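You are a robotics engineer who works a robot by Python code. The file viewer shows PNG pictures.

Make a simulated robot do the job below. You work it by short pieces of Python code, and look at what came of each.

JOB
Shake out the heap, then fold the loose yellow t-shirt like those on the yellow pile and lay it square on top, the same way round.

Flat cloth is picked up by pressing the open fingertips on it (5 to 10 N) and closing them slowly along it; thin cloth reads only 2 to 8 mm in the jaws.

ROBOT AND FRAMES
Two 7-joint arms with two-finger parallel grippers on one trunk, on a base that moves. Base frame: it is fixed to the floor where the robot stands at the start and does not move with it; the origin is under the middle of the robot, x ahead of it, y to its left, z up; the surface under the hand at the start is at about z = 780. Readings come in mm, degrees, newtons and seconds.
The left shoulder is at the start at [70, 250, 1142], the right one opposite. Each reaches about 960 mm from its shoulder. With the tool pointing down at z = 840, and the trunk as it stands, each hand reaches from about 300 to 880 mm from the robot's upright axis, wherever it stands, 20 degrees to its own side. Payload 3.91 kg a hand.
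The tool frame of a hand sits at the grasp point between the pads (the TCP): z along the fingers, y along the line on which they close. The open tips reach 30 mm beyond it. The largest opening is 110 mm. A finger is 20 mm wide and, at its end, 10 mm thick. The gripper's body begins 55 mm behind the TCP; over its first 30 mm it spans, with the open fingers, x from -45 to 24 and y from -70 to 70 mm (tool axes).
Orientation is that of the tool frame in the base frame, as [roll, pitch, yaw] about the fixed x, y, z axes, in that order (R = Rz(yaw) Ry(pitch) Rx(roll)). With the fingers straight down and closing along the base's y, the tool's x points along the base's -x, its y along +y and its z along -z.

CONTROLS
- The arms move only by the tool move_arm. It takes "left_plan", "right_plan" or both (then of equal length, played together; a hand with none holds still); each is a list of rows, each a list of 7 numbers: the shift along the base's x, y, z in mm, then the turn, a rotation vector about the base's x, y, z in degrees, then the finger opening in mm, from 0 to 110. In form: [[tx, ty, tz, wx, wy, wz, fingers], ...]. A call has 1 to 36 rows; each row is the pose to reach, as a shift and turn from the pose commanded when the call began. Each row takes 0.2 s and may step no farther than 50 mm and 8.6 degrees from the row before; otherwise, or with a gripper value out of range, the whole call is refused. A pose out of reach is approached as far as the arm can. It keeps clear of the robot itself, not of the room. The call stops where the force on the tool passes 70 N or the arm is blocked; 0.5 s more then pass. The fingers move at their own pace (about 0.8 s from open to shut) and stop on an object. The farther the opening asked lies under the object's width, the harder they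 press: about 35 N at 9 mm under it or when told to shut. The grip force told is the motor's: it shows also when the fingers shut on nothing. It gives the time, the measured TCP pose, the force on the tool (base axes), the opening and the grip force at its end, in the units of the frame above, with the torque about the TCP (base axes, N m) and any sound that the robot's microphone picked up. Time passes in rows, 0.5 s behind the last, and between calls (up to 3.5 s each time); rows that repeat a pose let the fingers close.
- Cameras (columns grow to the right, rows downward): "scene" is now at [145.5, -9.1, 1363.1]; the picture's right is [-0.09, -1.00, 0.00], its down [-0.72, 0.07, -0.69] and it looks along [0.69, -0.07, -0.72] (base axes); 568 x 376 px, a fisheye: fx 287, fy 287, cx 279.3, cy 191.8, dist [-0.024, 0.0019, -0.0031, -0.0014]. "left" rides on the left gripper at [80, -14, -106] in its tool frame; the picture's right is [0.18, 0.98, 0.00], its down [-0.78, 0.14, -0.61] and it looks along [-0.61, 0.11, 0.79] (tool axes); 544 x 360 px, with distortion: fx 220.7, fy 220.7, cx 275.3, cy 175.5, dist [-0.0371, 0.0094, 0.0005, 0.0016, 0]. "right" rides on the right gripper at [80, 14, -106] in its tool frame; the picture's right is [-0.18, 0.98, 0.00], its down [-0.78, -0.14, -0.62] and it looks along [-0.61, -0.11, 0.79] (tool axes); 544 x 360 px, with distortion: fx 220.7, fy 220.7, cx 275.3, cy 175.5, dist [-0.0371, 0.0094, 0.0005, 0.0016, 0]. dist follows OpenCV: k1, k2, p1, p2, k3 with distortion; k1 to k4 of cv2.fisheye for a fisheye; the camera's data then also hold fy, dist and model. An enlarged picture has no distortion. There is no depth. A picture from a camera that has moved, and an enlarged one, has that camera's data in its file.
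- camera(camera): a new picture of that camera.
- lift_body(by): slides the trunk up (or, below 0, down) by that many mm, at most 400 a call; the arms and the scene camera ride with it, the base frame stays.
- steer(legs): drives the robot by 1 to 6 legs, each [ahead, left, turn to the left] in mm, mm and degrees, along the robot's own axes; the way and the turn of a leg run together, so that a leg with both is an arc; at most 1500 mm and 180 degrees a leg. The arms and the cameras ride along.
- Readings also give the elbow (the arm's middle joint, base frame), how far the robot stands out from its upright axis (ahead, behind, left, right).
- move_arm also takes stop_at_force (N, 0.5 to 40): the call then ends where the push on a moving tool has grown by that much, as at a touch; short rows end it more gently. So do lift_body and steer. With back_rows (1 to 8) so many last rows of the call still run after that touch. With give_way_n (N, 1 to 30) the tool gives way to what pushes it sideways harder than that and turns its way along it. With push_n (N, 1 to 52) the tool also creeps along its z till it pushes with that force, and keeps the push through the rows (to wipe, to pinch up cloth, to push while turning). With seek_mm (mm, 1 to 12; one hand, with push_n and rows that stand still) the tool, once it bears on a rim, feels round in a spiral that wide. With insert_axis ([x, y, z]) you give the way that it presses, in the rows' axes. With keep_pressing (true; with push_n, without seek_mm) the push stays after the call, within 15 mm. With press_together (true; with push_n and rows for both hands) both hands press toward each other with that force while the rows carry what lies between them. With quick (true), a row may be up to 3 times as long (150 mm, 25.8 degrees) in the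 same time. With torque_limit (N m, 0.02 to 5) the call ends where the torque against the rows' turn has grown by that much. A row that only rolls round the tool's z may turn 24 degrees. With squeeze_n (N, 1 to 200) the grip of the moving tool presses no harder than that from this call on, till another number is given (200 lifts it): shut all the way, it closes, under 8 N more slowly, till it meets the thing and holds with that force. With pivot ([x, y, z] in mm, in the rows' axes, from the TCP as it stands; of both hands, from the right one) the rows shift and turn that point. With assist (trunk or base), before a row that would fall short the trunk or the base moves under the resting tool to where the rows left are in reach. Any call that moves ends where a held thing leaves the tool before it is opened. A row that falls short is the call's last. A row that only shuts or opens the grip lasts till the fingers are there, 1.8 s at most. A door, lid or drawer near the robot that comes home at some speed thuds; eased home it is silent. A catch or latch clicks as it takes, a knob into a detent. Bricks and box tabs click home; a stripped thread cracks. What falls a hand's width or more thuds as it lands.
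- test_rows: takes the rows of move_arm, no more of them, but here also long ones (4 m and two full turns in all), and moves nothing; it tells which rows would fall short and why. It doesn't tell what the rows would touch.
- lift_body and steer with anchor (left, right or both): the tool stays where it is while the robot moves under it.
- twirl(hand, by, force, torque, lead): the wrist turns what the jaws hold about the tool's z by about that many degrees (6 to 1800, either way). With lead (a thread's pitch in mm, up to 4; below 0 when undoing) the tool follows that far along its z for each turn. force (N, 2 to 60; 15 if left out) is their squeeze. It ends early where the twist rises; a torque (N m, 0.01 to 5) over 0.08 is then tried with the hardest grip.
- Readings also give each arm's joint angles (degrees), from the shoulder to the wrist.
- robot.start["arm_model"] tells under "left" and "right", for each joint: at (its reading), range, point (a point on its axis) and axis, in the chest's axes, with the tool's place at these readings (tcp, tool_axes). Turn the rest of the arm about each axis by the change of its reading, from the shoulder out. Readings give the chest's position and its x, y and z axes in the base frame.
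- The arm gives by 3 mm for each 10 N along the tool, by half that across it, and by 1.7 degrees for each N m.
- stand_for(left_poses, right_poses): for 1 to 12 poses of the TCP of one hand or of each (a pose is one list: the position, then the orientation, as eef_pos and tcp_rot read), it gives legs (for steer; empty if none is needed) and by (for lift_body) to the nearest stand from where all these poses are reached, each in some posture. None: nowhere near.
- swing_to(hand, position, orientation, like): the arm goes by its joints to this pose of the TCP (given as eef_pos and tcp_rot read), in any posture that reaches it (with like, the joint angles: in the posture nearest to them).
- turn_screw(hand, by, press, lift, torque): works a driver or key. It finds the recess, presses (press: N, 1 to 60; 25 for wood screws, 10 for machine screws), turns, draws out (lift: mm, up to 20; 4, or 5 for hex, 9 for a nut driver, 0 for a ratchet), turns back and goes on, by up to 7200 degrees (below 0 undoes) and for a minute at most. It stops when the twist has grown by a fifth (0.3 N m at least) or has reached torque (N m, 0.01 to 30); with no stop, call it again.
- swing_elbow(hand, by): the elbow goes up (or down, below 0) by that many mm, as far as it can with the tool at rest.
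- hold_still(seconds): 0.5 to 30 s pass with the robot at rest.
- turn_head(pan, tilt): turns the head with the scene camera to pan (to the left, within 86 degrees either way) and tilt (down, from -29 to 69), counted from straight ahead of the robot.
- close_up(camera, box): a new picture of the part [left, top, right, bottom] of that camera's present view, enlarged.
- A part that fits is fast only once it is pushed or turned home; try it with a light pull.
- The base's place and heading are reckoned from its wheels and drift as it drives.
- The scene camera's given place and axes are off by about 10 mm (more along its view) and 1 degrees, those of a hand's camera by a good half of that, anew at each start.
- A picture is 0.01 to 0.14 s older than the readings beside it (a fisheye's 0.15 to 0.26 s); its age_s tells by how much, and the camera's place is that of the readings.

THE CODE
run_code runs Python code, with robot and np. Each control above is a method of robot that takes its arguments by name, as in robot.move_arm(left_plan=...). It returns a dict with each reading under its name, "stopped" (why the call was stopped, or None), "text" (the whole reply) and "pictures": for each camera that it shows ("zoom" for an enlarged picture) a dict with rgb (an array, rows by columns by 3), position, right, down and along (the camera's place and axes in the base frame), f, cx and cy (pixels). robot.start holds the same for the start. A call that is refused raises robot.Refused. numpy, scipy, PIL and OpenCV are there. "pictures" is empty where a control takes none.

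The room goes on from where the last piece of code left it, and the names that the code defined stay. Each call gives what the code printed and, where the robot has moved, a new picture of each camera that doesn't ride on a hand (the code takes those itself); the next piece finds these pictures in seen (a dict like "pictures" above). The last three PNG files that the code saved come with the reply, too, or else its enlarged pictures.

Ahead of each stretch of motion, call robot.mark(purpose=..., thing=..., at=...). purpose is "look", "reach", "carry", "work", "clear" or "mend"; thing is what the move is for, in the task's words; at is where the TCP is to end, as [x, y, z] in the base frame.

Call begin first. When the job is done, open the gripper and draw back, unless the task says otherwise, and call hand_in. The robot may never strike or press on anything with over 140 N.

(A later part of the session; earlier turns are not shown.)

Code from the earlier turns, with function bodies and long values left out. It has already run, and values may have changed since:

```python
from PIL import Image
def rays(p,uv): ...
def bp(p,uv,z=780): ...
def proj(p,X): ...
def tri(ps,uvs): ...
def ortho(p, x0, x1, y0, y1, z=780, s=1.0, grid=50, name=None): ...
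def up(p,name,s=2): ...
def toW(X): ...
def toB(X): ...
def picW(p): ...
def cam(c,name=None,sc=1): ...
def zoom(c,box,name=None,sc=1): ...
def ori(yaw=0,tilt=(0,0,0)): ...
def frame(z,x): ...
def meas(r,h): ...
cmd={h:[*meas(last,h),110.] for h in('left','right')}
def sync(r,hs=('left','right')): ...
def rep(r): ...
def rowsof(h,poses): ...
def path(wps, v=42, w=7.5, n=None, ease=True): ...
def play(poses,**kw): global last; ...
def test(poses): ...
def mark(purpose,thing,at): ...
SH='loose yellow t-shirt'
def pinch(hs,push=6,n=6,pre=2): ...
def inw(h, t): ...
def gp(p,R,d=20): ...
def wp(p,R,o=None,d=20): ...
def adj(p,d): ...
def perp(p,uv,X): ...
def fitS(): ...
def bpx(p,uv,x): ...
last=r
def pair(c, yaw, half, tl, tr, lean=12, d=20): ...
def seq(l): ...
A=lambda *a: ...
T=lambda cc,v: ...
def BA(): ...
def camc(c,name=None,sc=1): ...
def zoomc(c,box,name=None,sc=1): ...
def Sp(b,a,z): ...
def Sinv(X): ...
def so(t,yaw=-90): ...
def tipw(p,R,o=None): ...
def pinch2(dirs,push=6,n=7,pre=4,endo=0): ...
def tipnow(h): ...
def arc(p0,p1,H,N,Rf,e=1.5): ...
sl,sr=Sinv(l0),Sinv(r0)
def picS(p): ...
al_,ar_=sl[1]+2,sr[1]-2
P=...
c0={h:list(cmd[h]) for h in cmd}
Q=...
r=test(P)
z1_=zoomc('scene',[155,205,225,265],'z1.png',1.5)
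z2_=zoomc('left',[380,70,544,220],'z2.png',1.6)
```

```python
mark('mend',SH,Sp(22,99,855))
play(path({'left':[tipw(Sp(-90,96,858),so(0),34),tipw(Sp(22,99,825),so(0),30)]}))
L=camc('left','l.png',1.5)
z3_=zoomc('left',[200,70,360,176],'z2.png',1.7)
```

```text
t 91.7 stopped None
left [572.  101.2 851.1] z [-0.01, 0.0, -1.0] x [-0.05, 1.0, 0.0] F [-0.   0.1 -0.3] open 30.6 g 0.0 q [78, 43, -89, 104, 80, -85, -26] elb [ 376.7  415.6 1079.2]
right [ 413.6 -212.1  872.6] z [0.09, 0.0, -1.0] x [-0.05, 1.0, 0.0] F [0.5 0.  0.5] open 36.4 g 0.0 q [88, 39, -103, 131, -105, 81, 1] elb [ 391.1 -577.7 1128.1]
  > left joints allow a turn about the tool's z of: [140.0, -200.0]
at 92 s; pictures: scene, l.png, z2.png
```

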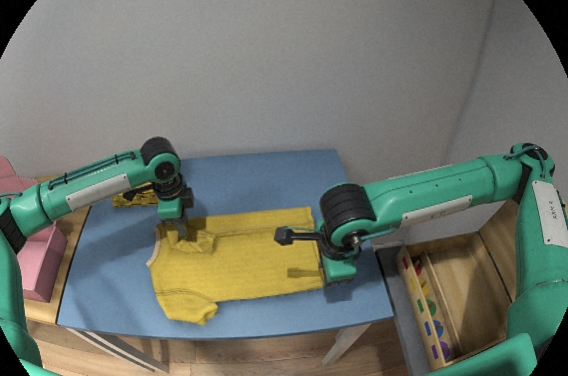

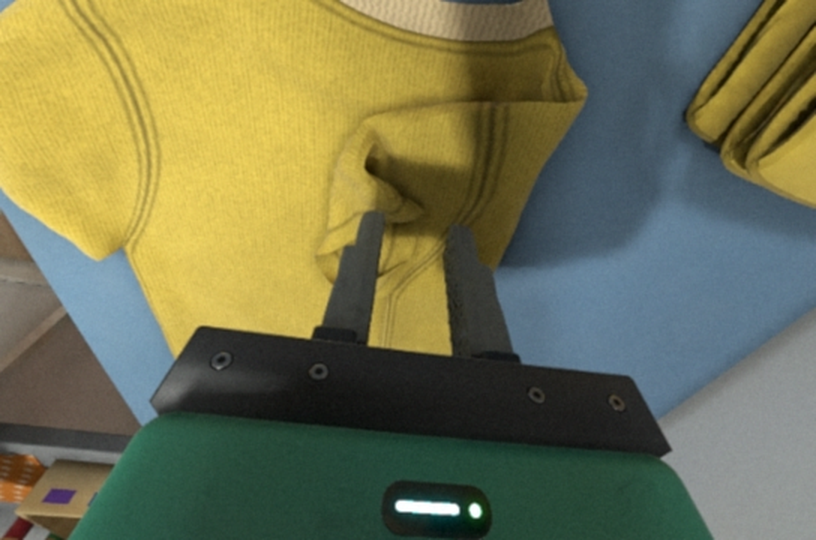

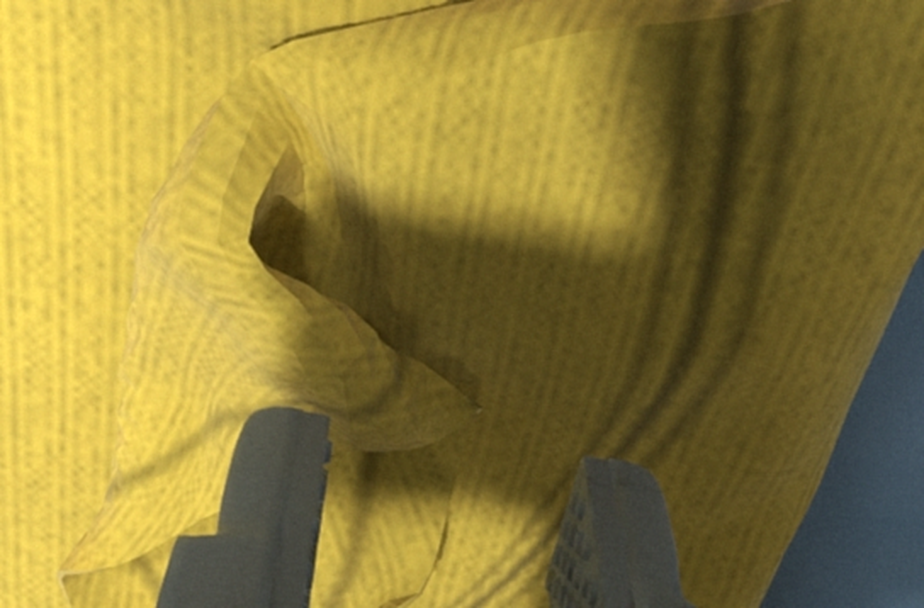

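```python
for k,a,b in(('corner',(440,392),(481,410)),('hem stitch',(420,430),(400,352)),('top fold',(232,560),(255,62)),('apex',(358,292),(722,235))):
    X,e=tri([z1_,z3_],[A(*a)/1.5,A(*b)/1.7]); print(k,Sinv(X),e)
print(Sinv(tipnow('left')), Sinv(meas(last,'left')[0]))
```

```text
corner [ 28.2  97.7 790.2] [1.2, 1.2]
hem stitch [ 16.3 102.7 789.5] [3.4, 3.4]
top fold [-10.2 140.3 788. ] [0.7, 0.7]
apex [ 60.9 124.3 783.4] [6.2, 6.2]
[ 22.  99. 825.] [ 21.3 100.3 851.1]
at 92 s; pictures: none, as the robot has not moved
```

```python
sync(last)
mark('mend',SH,Sp(0,101,840))
P=path({'left':[tipw(Sp(22,100,785),so(0),30)]},v=15)
P['left']+=[tipw(Sp(22-(30-o)*0.3,100,785),so(0),o) for o in(23,16,9)]+[tipw(Sp(14,100,785),so(0),0)]*3
P['left']+=[tipw(Sp(10,101,796),so(3),0),tipw(Sp(0,102,810),so(8),0)]
play(P)
L=camc('left','l.png',1.5)
z3_=zoomc('left',[200,70,360,176],'z2.png',1.7)
z4_=zoomc('scene',[155,205,225,265],'z1.png',1.3)
```

```text
t 94.6 stopped None
left [546.4 101.3 840.3] z [0.15, 0.0, -0.99] x [-0.05, 1.0, -0.01] F [ 0.5 -0.2 -0.3] open 3.2 g 7.6 q [77, 46, -91, 113, 69, -81, -18] elb [ 359.5  434.3 1075. ]
right [ 413.8 -212.2  872.6] z [0.09, 0.0, -1.0] x [-0.05, 1.0, 0.0] F [0.  0.4 0. ] open 36.4 g 0.2 q [88, 39, -103, 131, -105, 81, 1] elb [ 391.1 -577.7 1128.1]
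  > left joints allow a turn about the tool's z of: [160.0, -210.0]
at 95 s; pictures: scene, l.png, z2.png, z1.png
```

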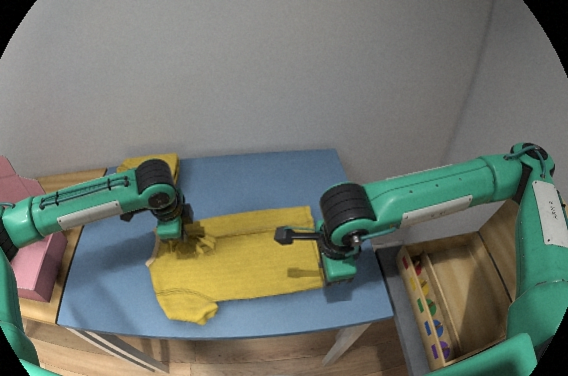

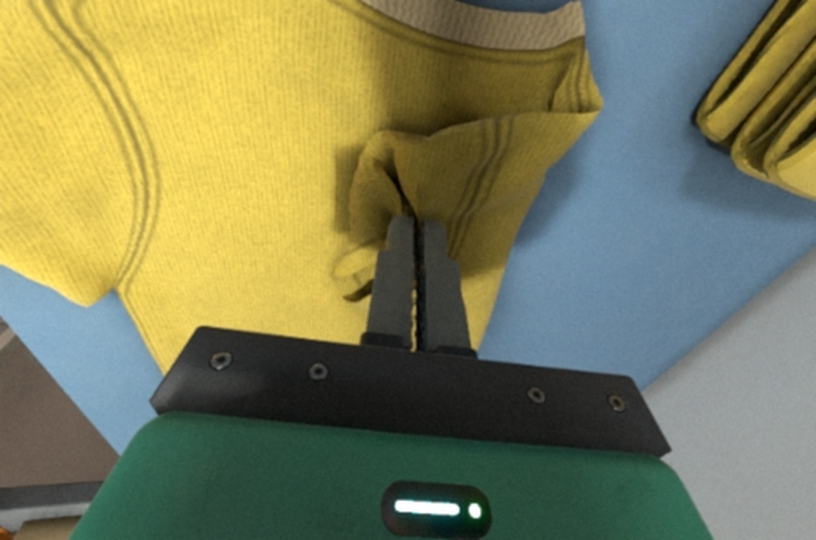

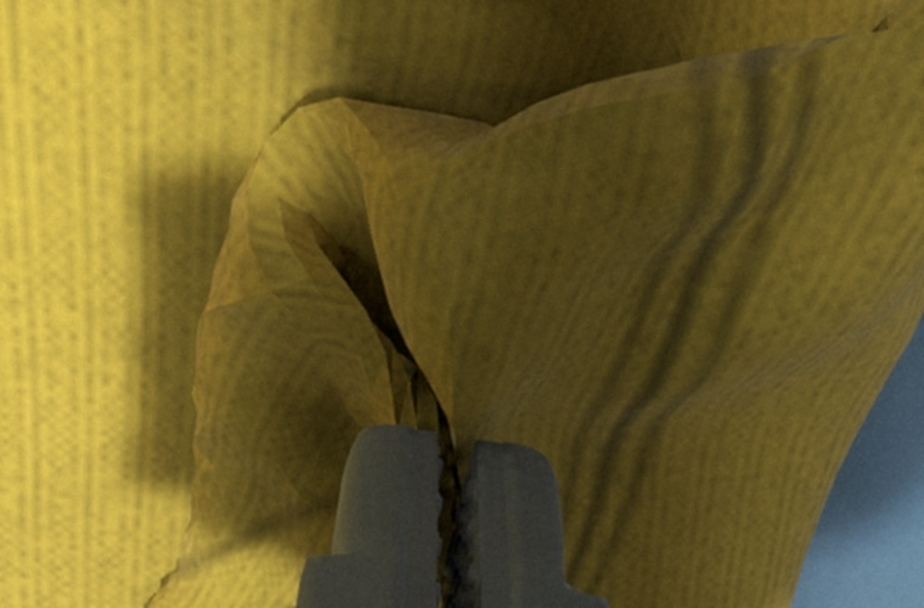

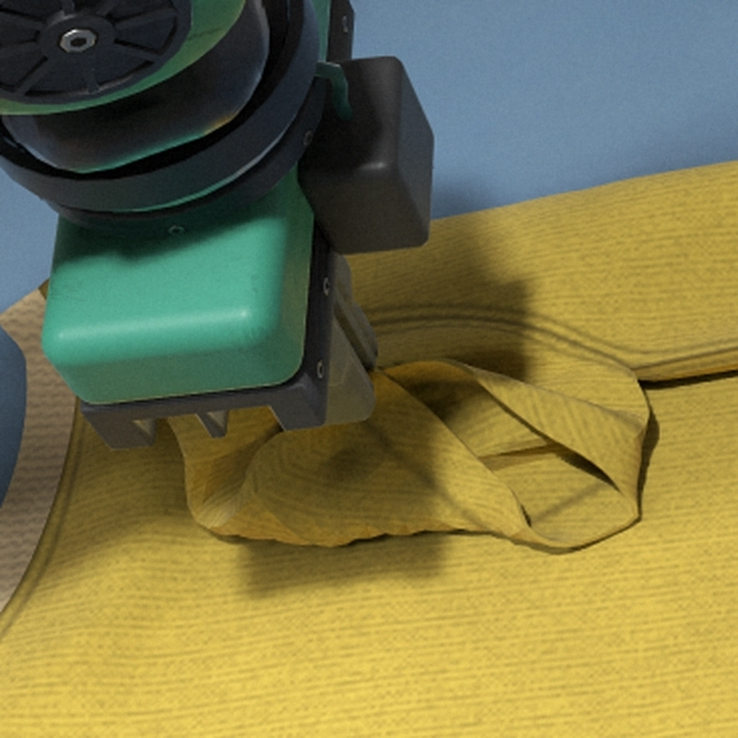

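```python
zs=zoomc('scene',[130,170,330,330],'z1.png',1.6)
o1=ortho(picS(zs),-100,140,-120,240,z=786,s=2.3,grid=20);o2=ortho(picS(L),-100,140,-120,240,z=786,s=2.3,grid=20)
Image.fromarray(np.vstack([o1,o2])).save('o1.png')
z5_=zoomc('left',[280,0,440,200],'z2.png',1.7)
```

```text
at 95 s; pictures: z1.png, o1.png, z2.png
```

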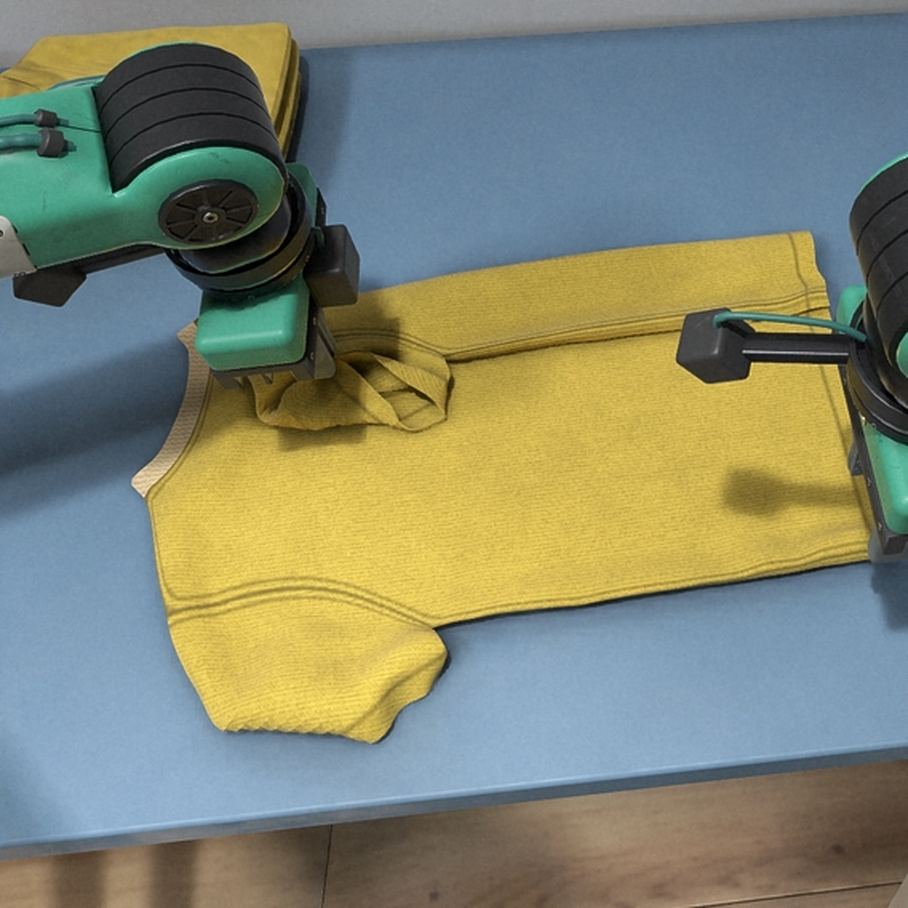

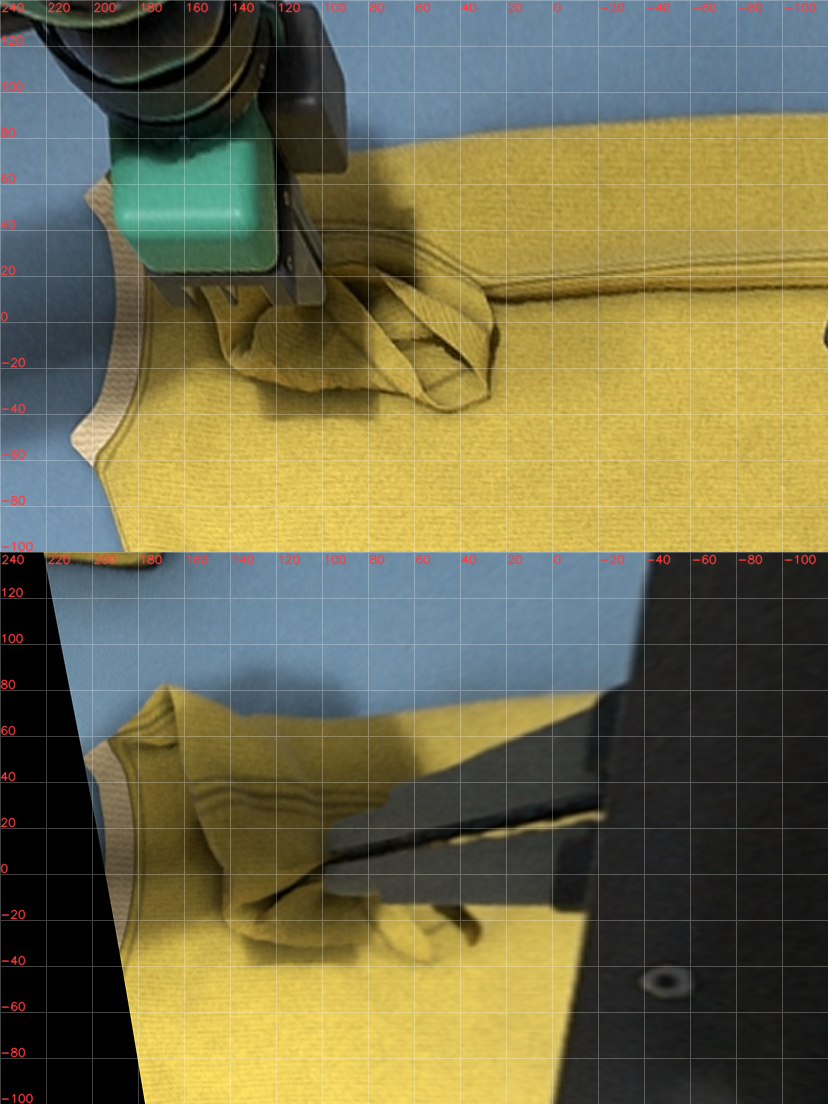

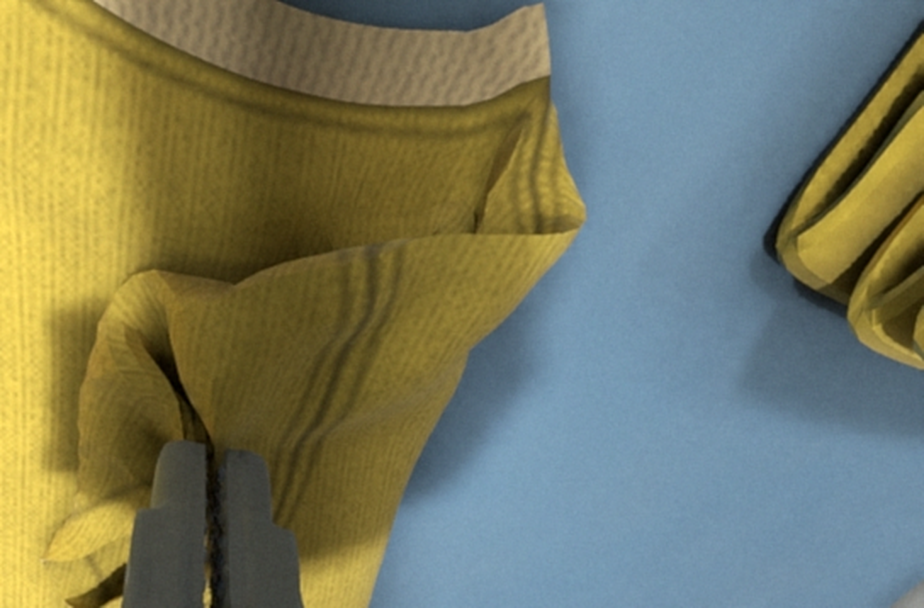

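```python
mark('mend',SH,Sp(36,100,850))
P=path({'left':[tipw(Sp(25,101,814),so(3)),tipw(Sp(47,100,806),so(0)),tipw(Sp(38,100,794),so(0))]},v=14)
P['left']+=[tipw(Sp(36,100,794),so(0),12),tipw(Sp(34,100,797),so(0),24),tipw(Sp(32,100,808),so(0),30),tipw(Sp(28,100,822),so(0),30)]
play(P)
L=camc('left')
z3_=zoomc('left',[200,50,400,182],'z2.png',1.7)
z4_=zoomc('scene',[155,205,225,265],'z1.png',1.3)
ortho(picS(L),-100,140,-120,240,z=786,s=2.3,grid=20,name='o1.png');
```

```text
t 97.0 stopped None
left [578.8 101.7 852.8] z [0.0, -0.0, -1.0] x [-0.05, 1.0, -0.0] F [-0.4  0.4 -0.1] open 30.2 g 0.1 q [79, 42, -90, 103, 80, -84, -26] elb [ 379.5  414.7 1084. ]
right [ 413.8 -212.2  872.7] z [0.09, 0.0, -1.0] x [-0.05, 1.0, 0.0] F [ 0.3 -0.2  0.3] open 36.4 g 0.1 q [88, 39, -103, 131, -105, 81, 1] elb [ 391.  -577.9 1126.9]
  > left joints allow a turn about the tool's z of: [140.0, -200.0]
at 97 s; pictures: scene, z2.png, z1.png, o1.png
```

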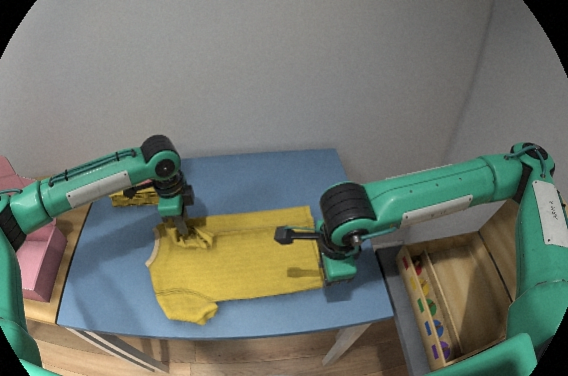

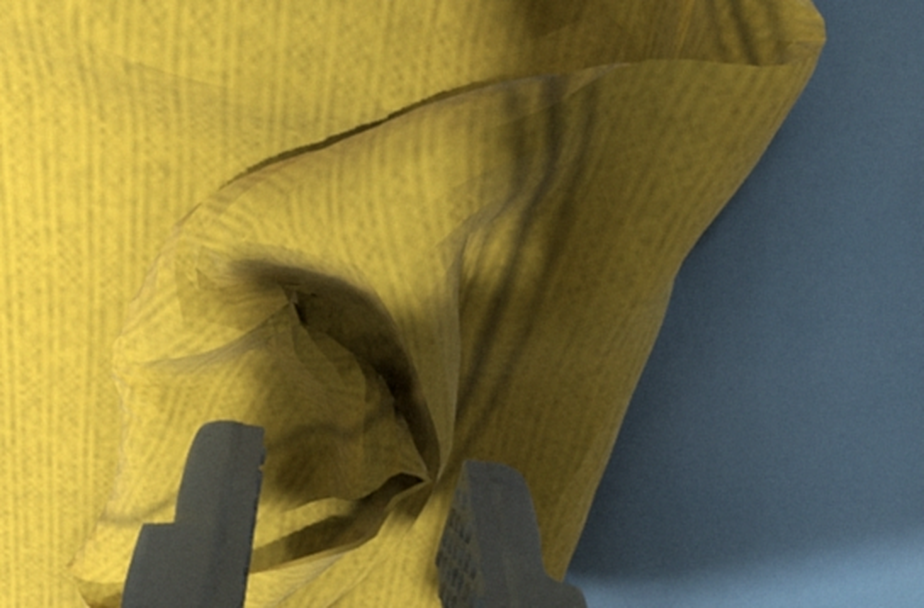

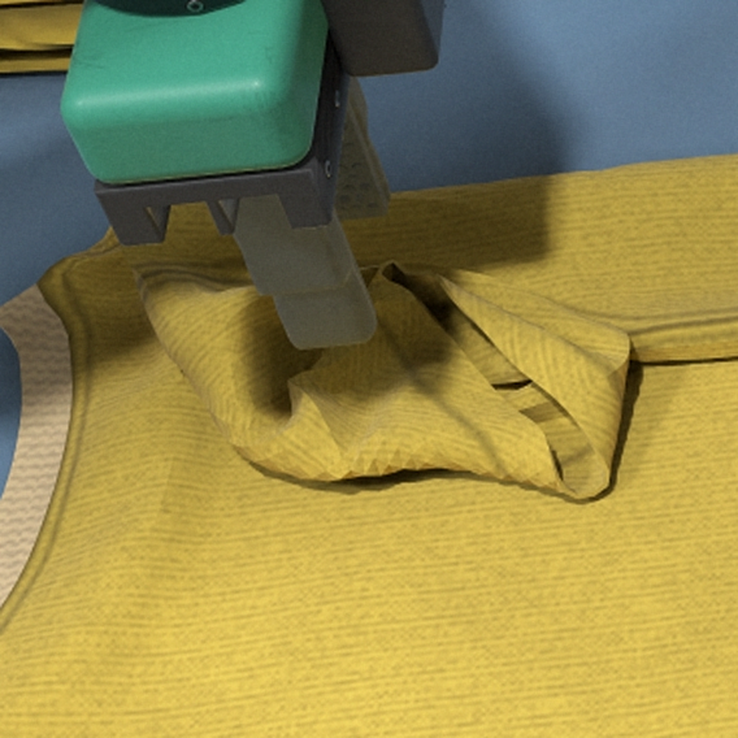

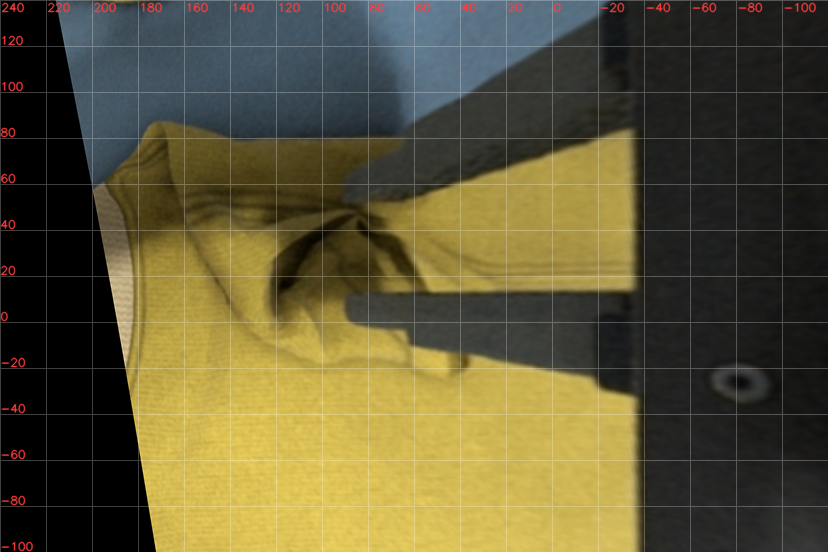

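```python
for k,a,b in(('corner',(388,268),(425,480)),('arch',(290,380),(292,298)),('fold kink',(340,476),(115,360)),('hem fold',(556,480),(75,570)),('top edge',(240,452),(222,188)),('hemstep',(490,388),(265,510))):
    X,e=tri([z4_,z3_],[A(*a)/1.3,A(*b)/1.7]); print(k,Sinv(X),e)
z6_=zoomc('scene',[172,222,218,262],'z1.png',1.6)
R=camc('right'); print(proj(R,Sp(10,80,790)))
uv=proj(R,Sp(10,80,790))[0]
z7_=zoomc('left',[225,90,325,190],'z2.png',1.7)
```

```text
corner [ 43.2  93.9 802.7] [0.6, 0.6]
arch [ 14.9 119.3 794.3] [1.5, 1.5]
fold kink [-15.2 102.7 793.4] [0.2, 0.2]
hem fold [-21.9  48.9 789.3] [1.3, 1.3]
top edge [  0.4 132.5 785.4] [1.1, 1.1]
hemstep [ 15.1  68.5 782.8] [0.0, 0.0]
[[ 151894.  -457966.1]]
at 97 s; pictures: z1.png, z2.png
```

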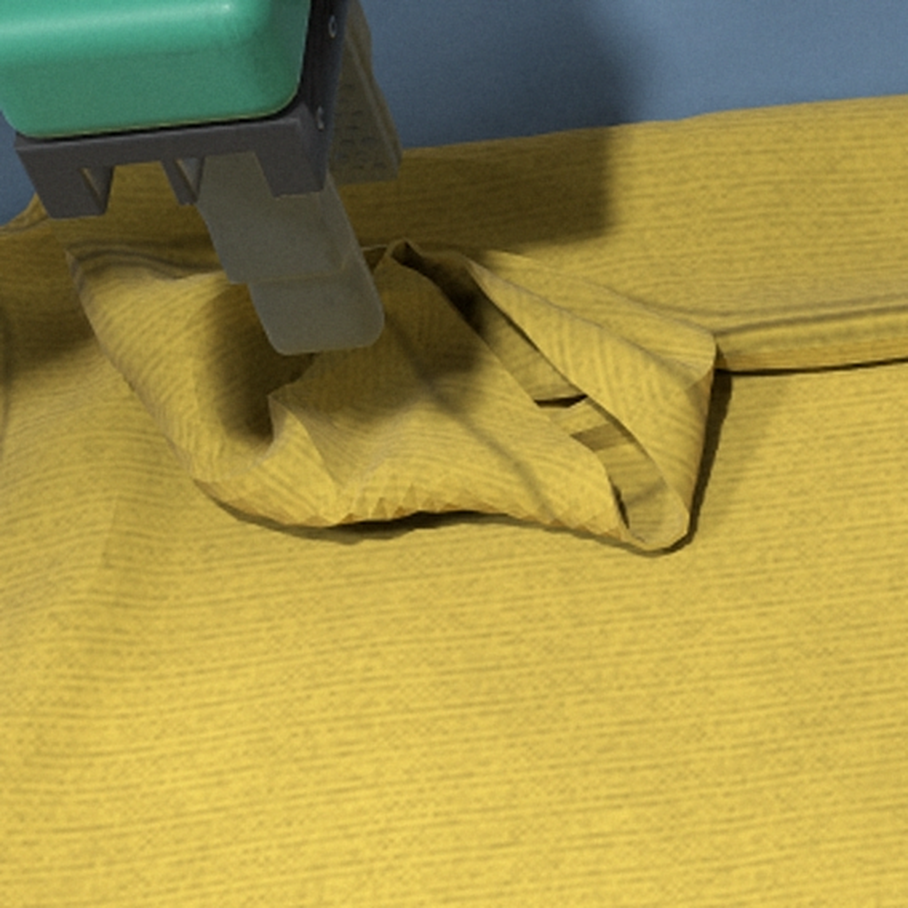

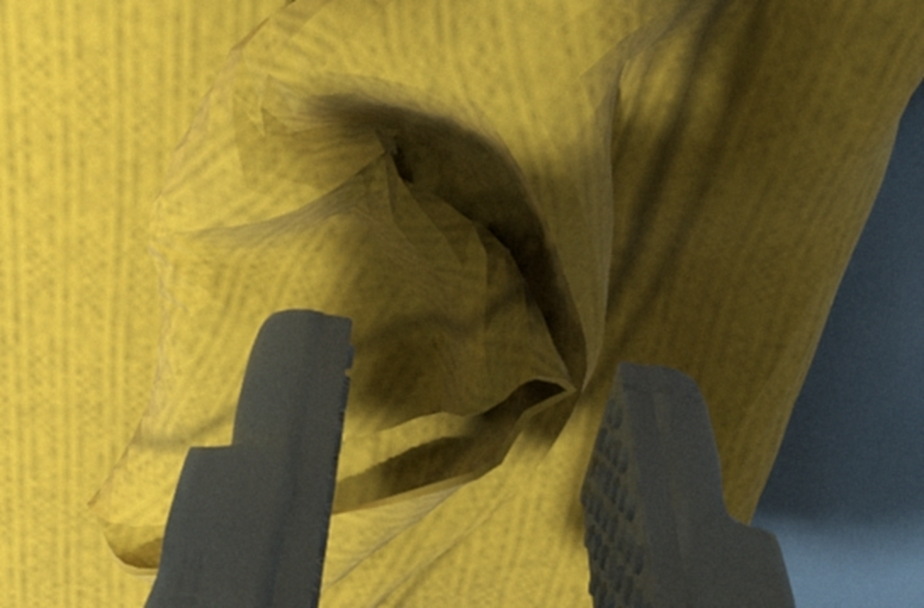

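```python
sync(last)
mark('mend',SH,Sp(20,95,820))
P=path({'left':[tipw(Sp(20,95,812),so(0,-8),42),tipw(Sp(20,95,789),so(0,0),42)]},v=15,w=12 if False else 8.2)
play(P)
z7_=zoomc('left',[200,70,360,190],'z2.png',1.7)
z6_=zoomc('scene',[162,212,228,272],'z1.png',1.4)
```

```text
t 100.0 stopped None
left [571.   95.5 818.4] z [-0.0, 0.01, -1.0] x [-1.0, -0.05, 0.0] F [ 0.   0.2 -0.2] open 40.2 g 0.1 q [72, 42, -86, 102, 75, -85, 65] elb [ 374.3  409.  1048. ]
right [ 413.9 -212.2  872.5] z [0.09, 0.0, -1.0] x [-0.05, 1.0, 0.0] F [ 0.  -0.1  0.1] open 36.4 g 0.0 q [88, 39, -103, 131, -105, 81, 1] elb [ 391.  -577.9 1128.1]
  > left joints allow a turn about the tool's z of: [230.0, -110.0]
at 100 s; pictures: scene, z2.png, z1.png
```

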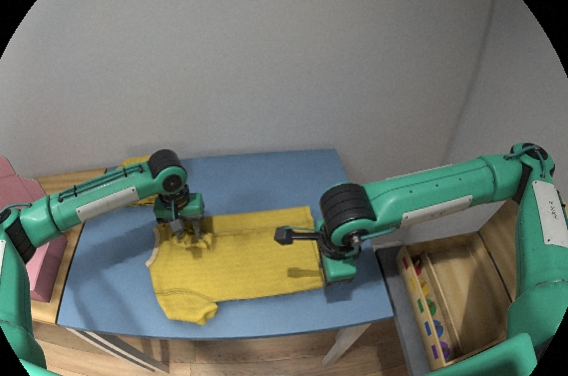

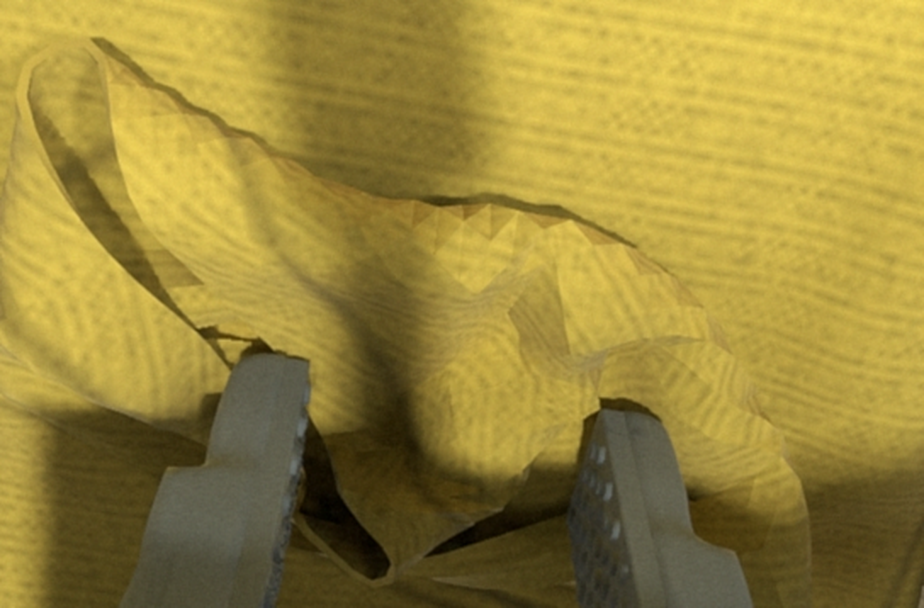

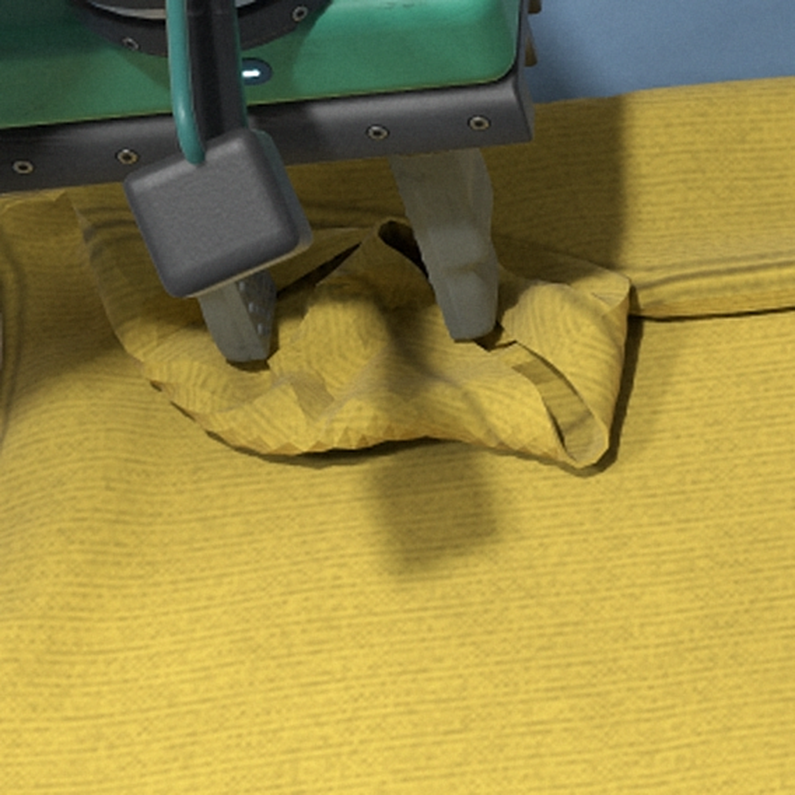

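```python
R_=so(0,0)
P={'left':[tipw(Sp(20,95,789.5),R_,o) for o in(32,24,16,8,0,0,0)]+[tipw(Sp(14,95,799),so(4,0),0),tipw(Sp(0,96,811),so(10,0),0)]}
play(P)
L=camc('left','l.png',1.5)
z6_=zoomc('scene',[155,205,235,285],'z1.png',1.4)
```

```text
t 107.9 stopped None
left [545.1  95.1 840.2] z [0.17, 0.01, -0.99] x [-0.98, -0.05, -0.17] F [ 0.2  0.1 -0.3] open 4.0 g 7.5 q [73, 46, -86, 114, 66, -84, 72] elb [ 356.8  430.7 1054.9]
right [ 413.9 -212.2  872.6] z [0.09, 0.0, -1.0] x [-0.05, 1.0, 0.0] F [-0.   0.1  0.3] open 36.4 g 0.2 q [88, 39, -103, 131, -105, 81, 1] elb [ 391.  -577.9 1128.1]
  > left joints allow a turn about the tool's z of: [250.0, -120.0]
at 108 s; pictures: scene, l.png, z1.png
```

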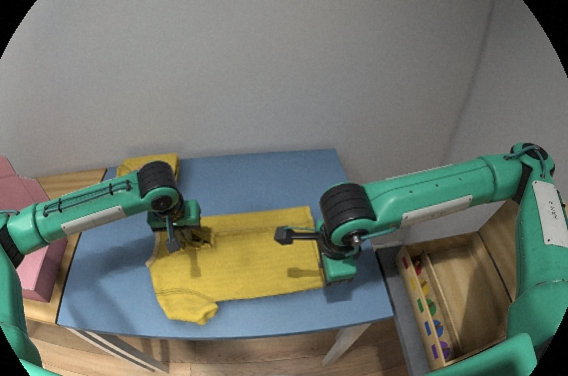

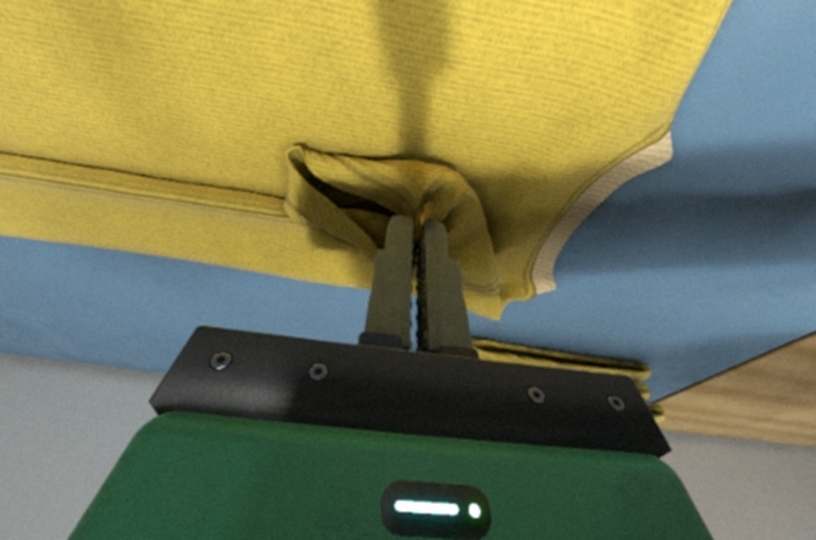

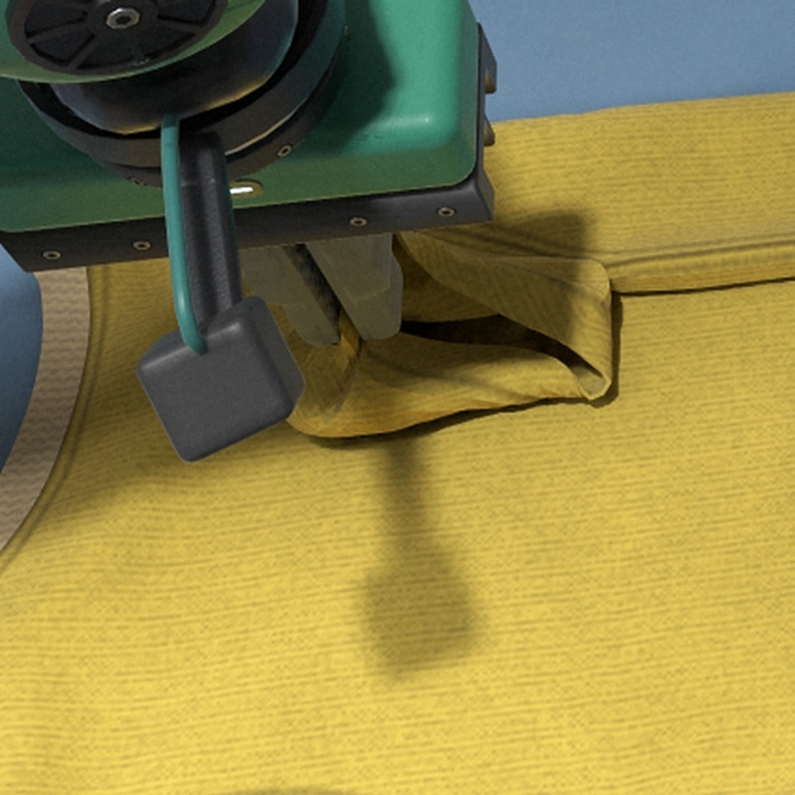

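```python
mark('mend',SH,Sp(-70,98,815))
P=path({'left':[tipw(Sp(-22,97,816),so(28,0),0),tipw(Sp(-46,98,803),so(48,0),0)]},v=14)
r=test(P)
if 'every row' in r['text']:
    play(P)
    L=camc('left','l.png',1.5)
    zs=zoomc('scene',[130,170,330,330],'z1.png',1.6)
    R=camc('right','r.png',1.2)
```

```text
7 rows; every row is in reach
t 109.7 stopped None
left [482.4  94.2 822.3] z [0.74, 0.04, -0.67] x [-0.67, -0.04, -0.74] F [ 1.9 -0.8  0.7] open 4.0 g 7.2 q [62, 50, -98, 135, 8, -87, 97] elb [ 316.3  451.8 1011.1]
right [ 413.8 -212.   872.7] z [0.09, 0.0, -1.0] x [-0.05, 1.0, 0.0] F [ 0.3  0.1 -0.3] open 36.4 g 0.1 q [88, 39, -103, 131, -105, 81, 1] elb [ 390.9 -577.7 1127.1]
  > left joints allow a turn about the tool's z of: [310.0, -170.0]
at 110 s; pictures: scene, l.png, z1.png, r.png
```

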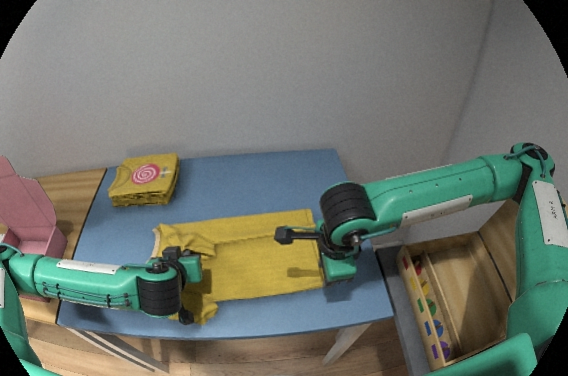

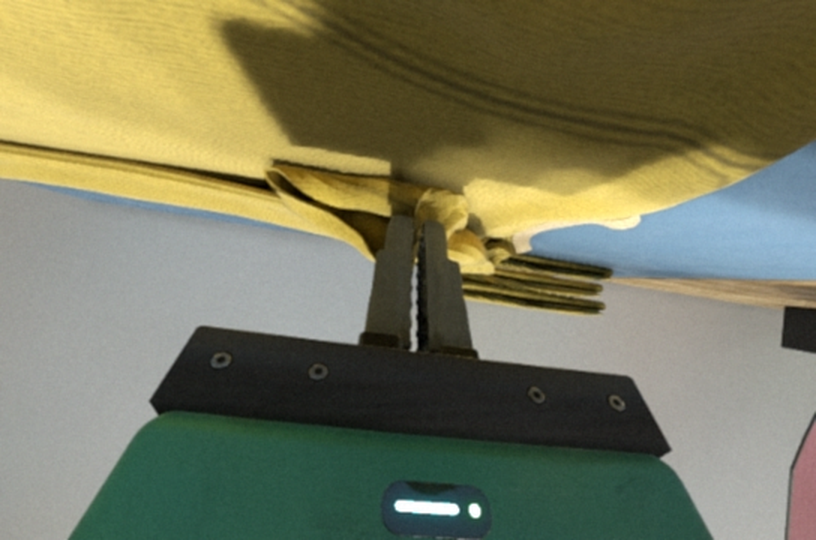

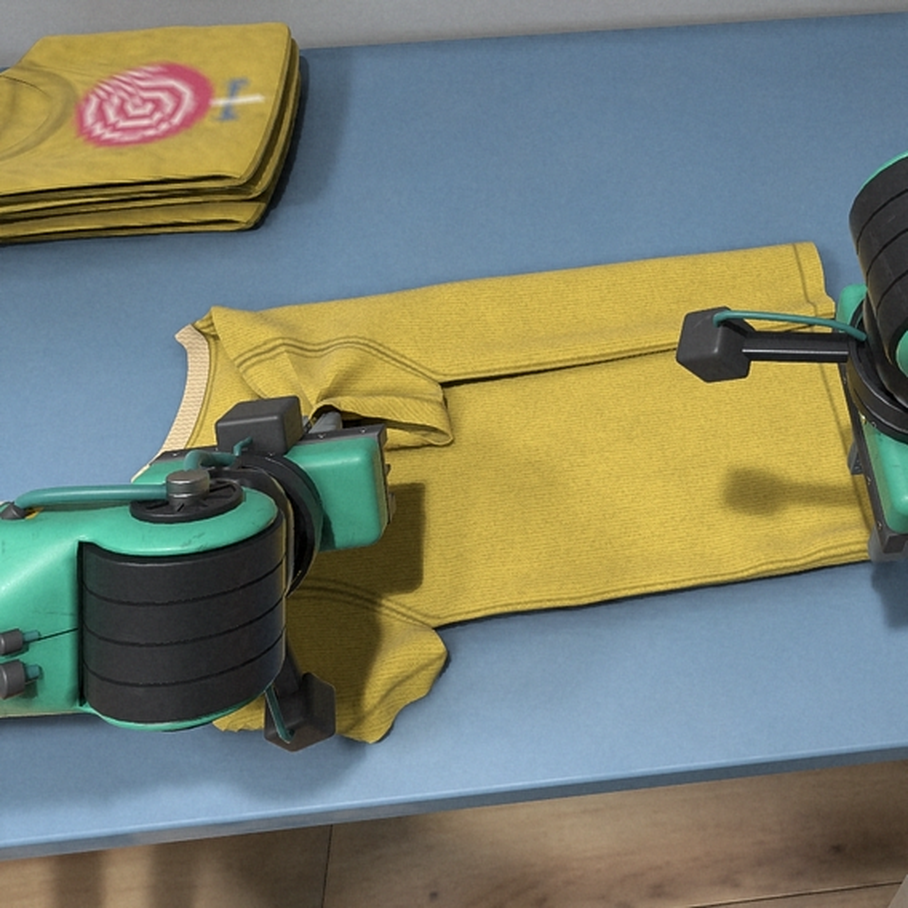

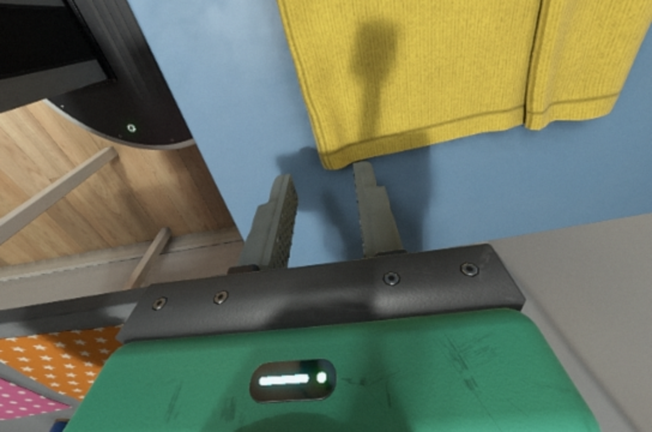

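```python
ortho(picS(zs),-130,130,-260,240,z=785,s=2.2,grid=20,name='o1.png')
z6_=zoomc('scene',[155,212,225,272],'z1.png',1.6)
z7_=zoomc('left',[170,90,370,222],'z2.png',1.7)
```

```text
at 110 s; pictures: o1.png, z1.png, z2.png
```

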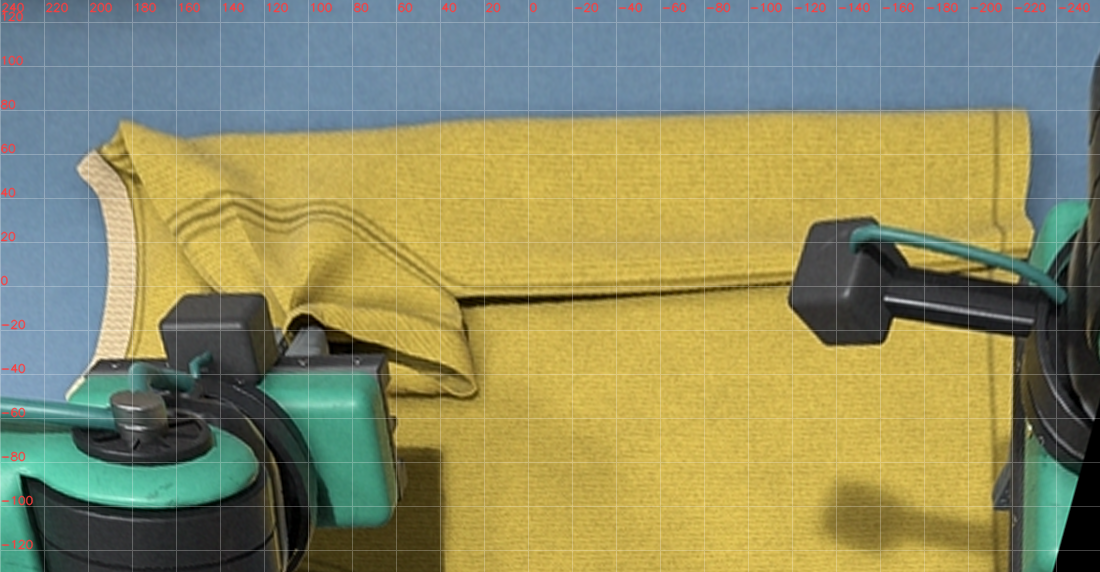

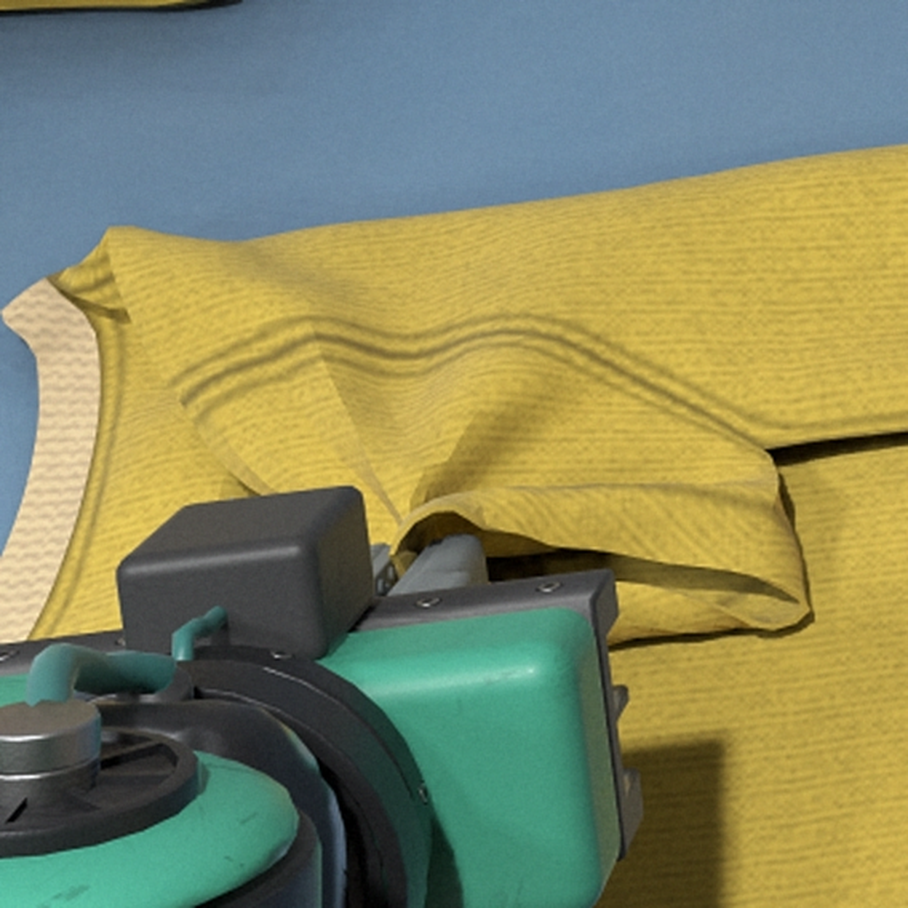

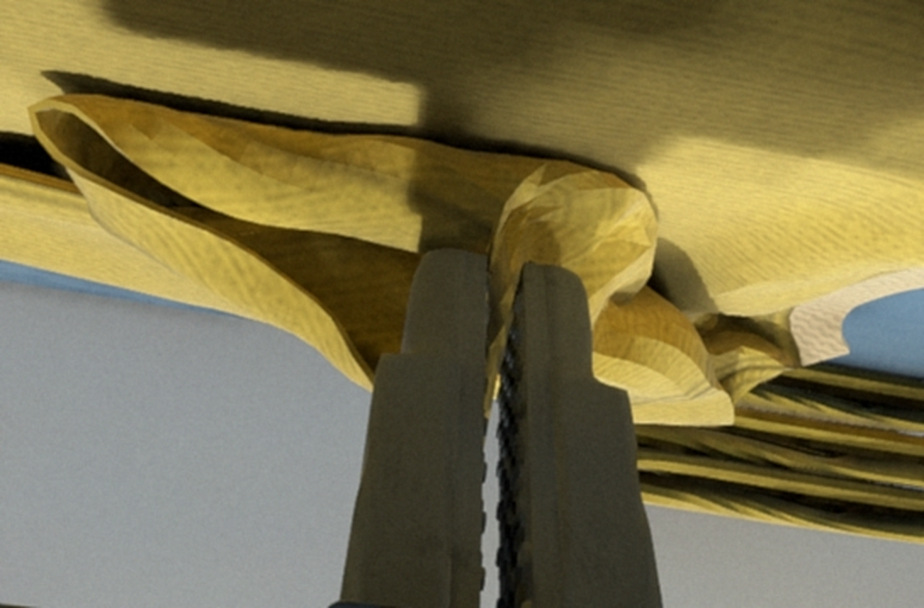

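```python
sync(last)
mark('mend',SH,Sp(-35,98,822))
P=path({'left':[tipw(Sp(-20,97,815),so(42,0),0),tipw(Sp(12,96,818),so(35,0),0),tipw(Sp(-12,97,803),so(35,0),0)]},v=14)
play(P)
L=camc('left','l.png',1.5)
zs=zoomc('scene',[130,170,330,330],'z1.png',1.6)
ortho(picS(zs),-130,130,-260,240,z=785,s=2.2,grid=20,name='o1.png');
```

```text
t 112.0 stopped None
left [521.7  94.9 827.5] z [0.58, 0.04, -0.82] x [-0.82, -0.04, -0.58] F [ 1.4 -1.  -0.4] open 4.0 g 7.4 q [68, 49, -93, 128, 30, -82, 89] elb [ 333.5  447.6 1033.9]
right [ 413.9 -212.2  872.6] z [0.09, 0.0, -1.0] x [-0.05, 1.0, 0.0] F [ 0.3  0.1 -0.1] open 36.4 g 0.1 q [88, 39, -103, 131, -105, 81, 1] elb [ 390.9 -577.7 1127.1]
  > left joints allow a turn about the tool's z of: [300.0, -170.0]
at 112 s; pictures: scene, l.png, z1.png, o1.png
```

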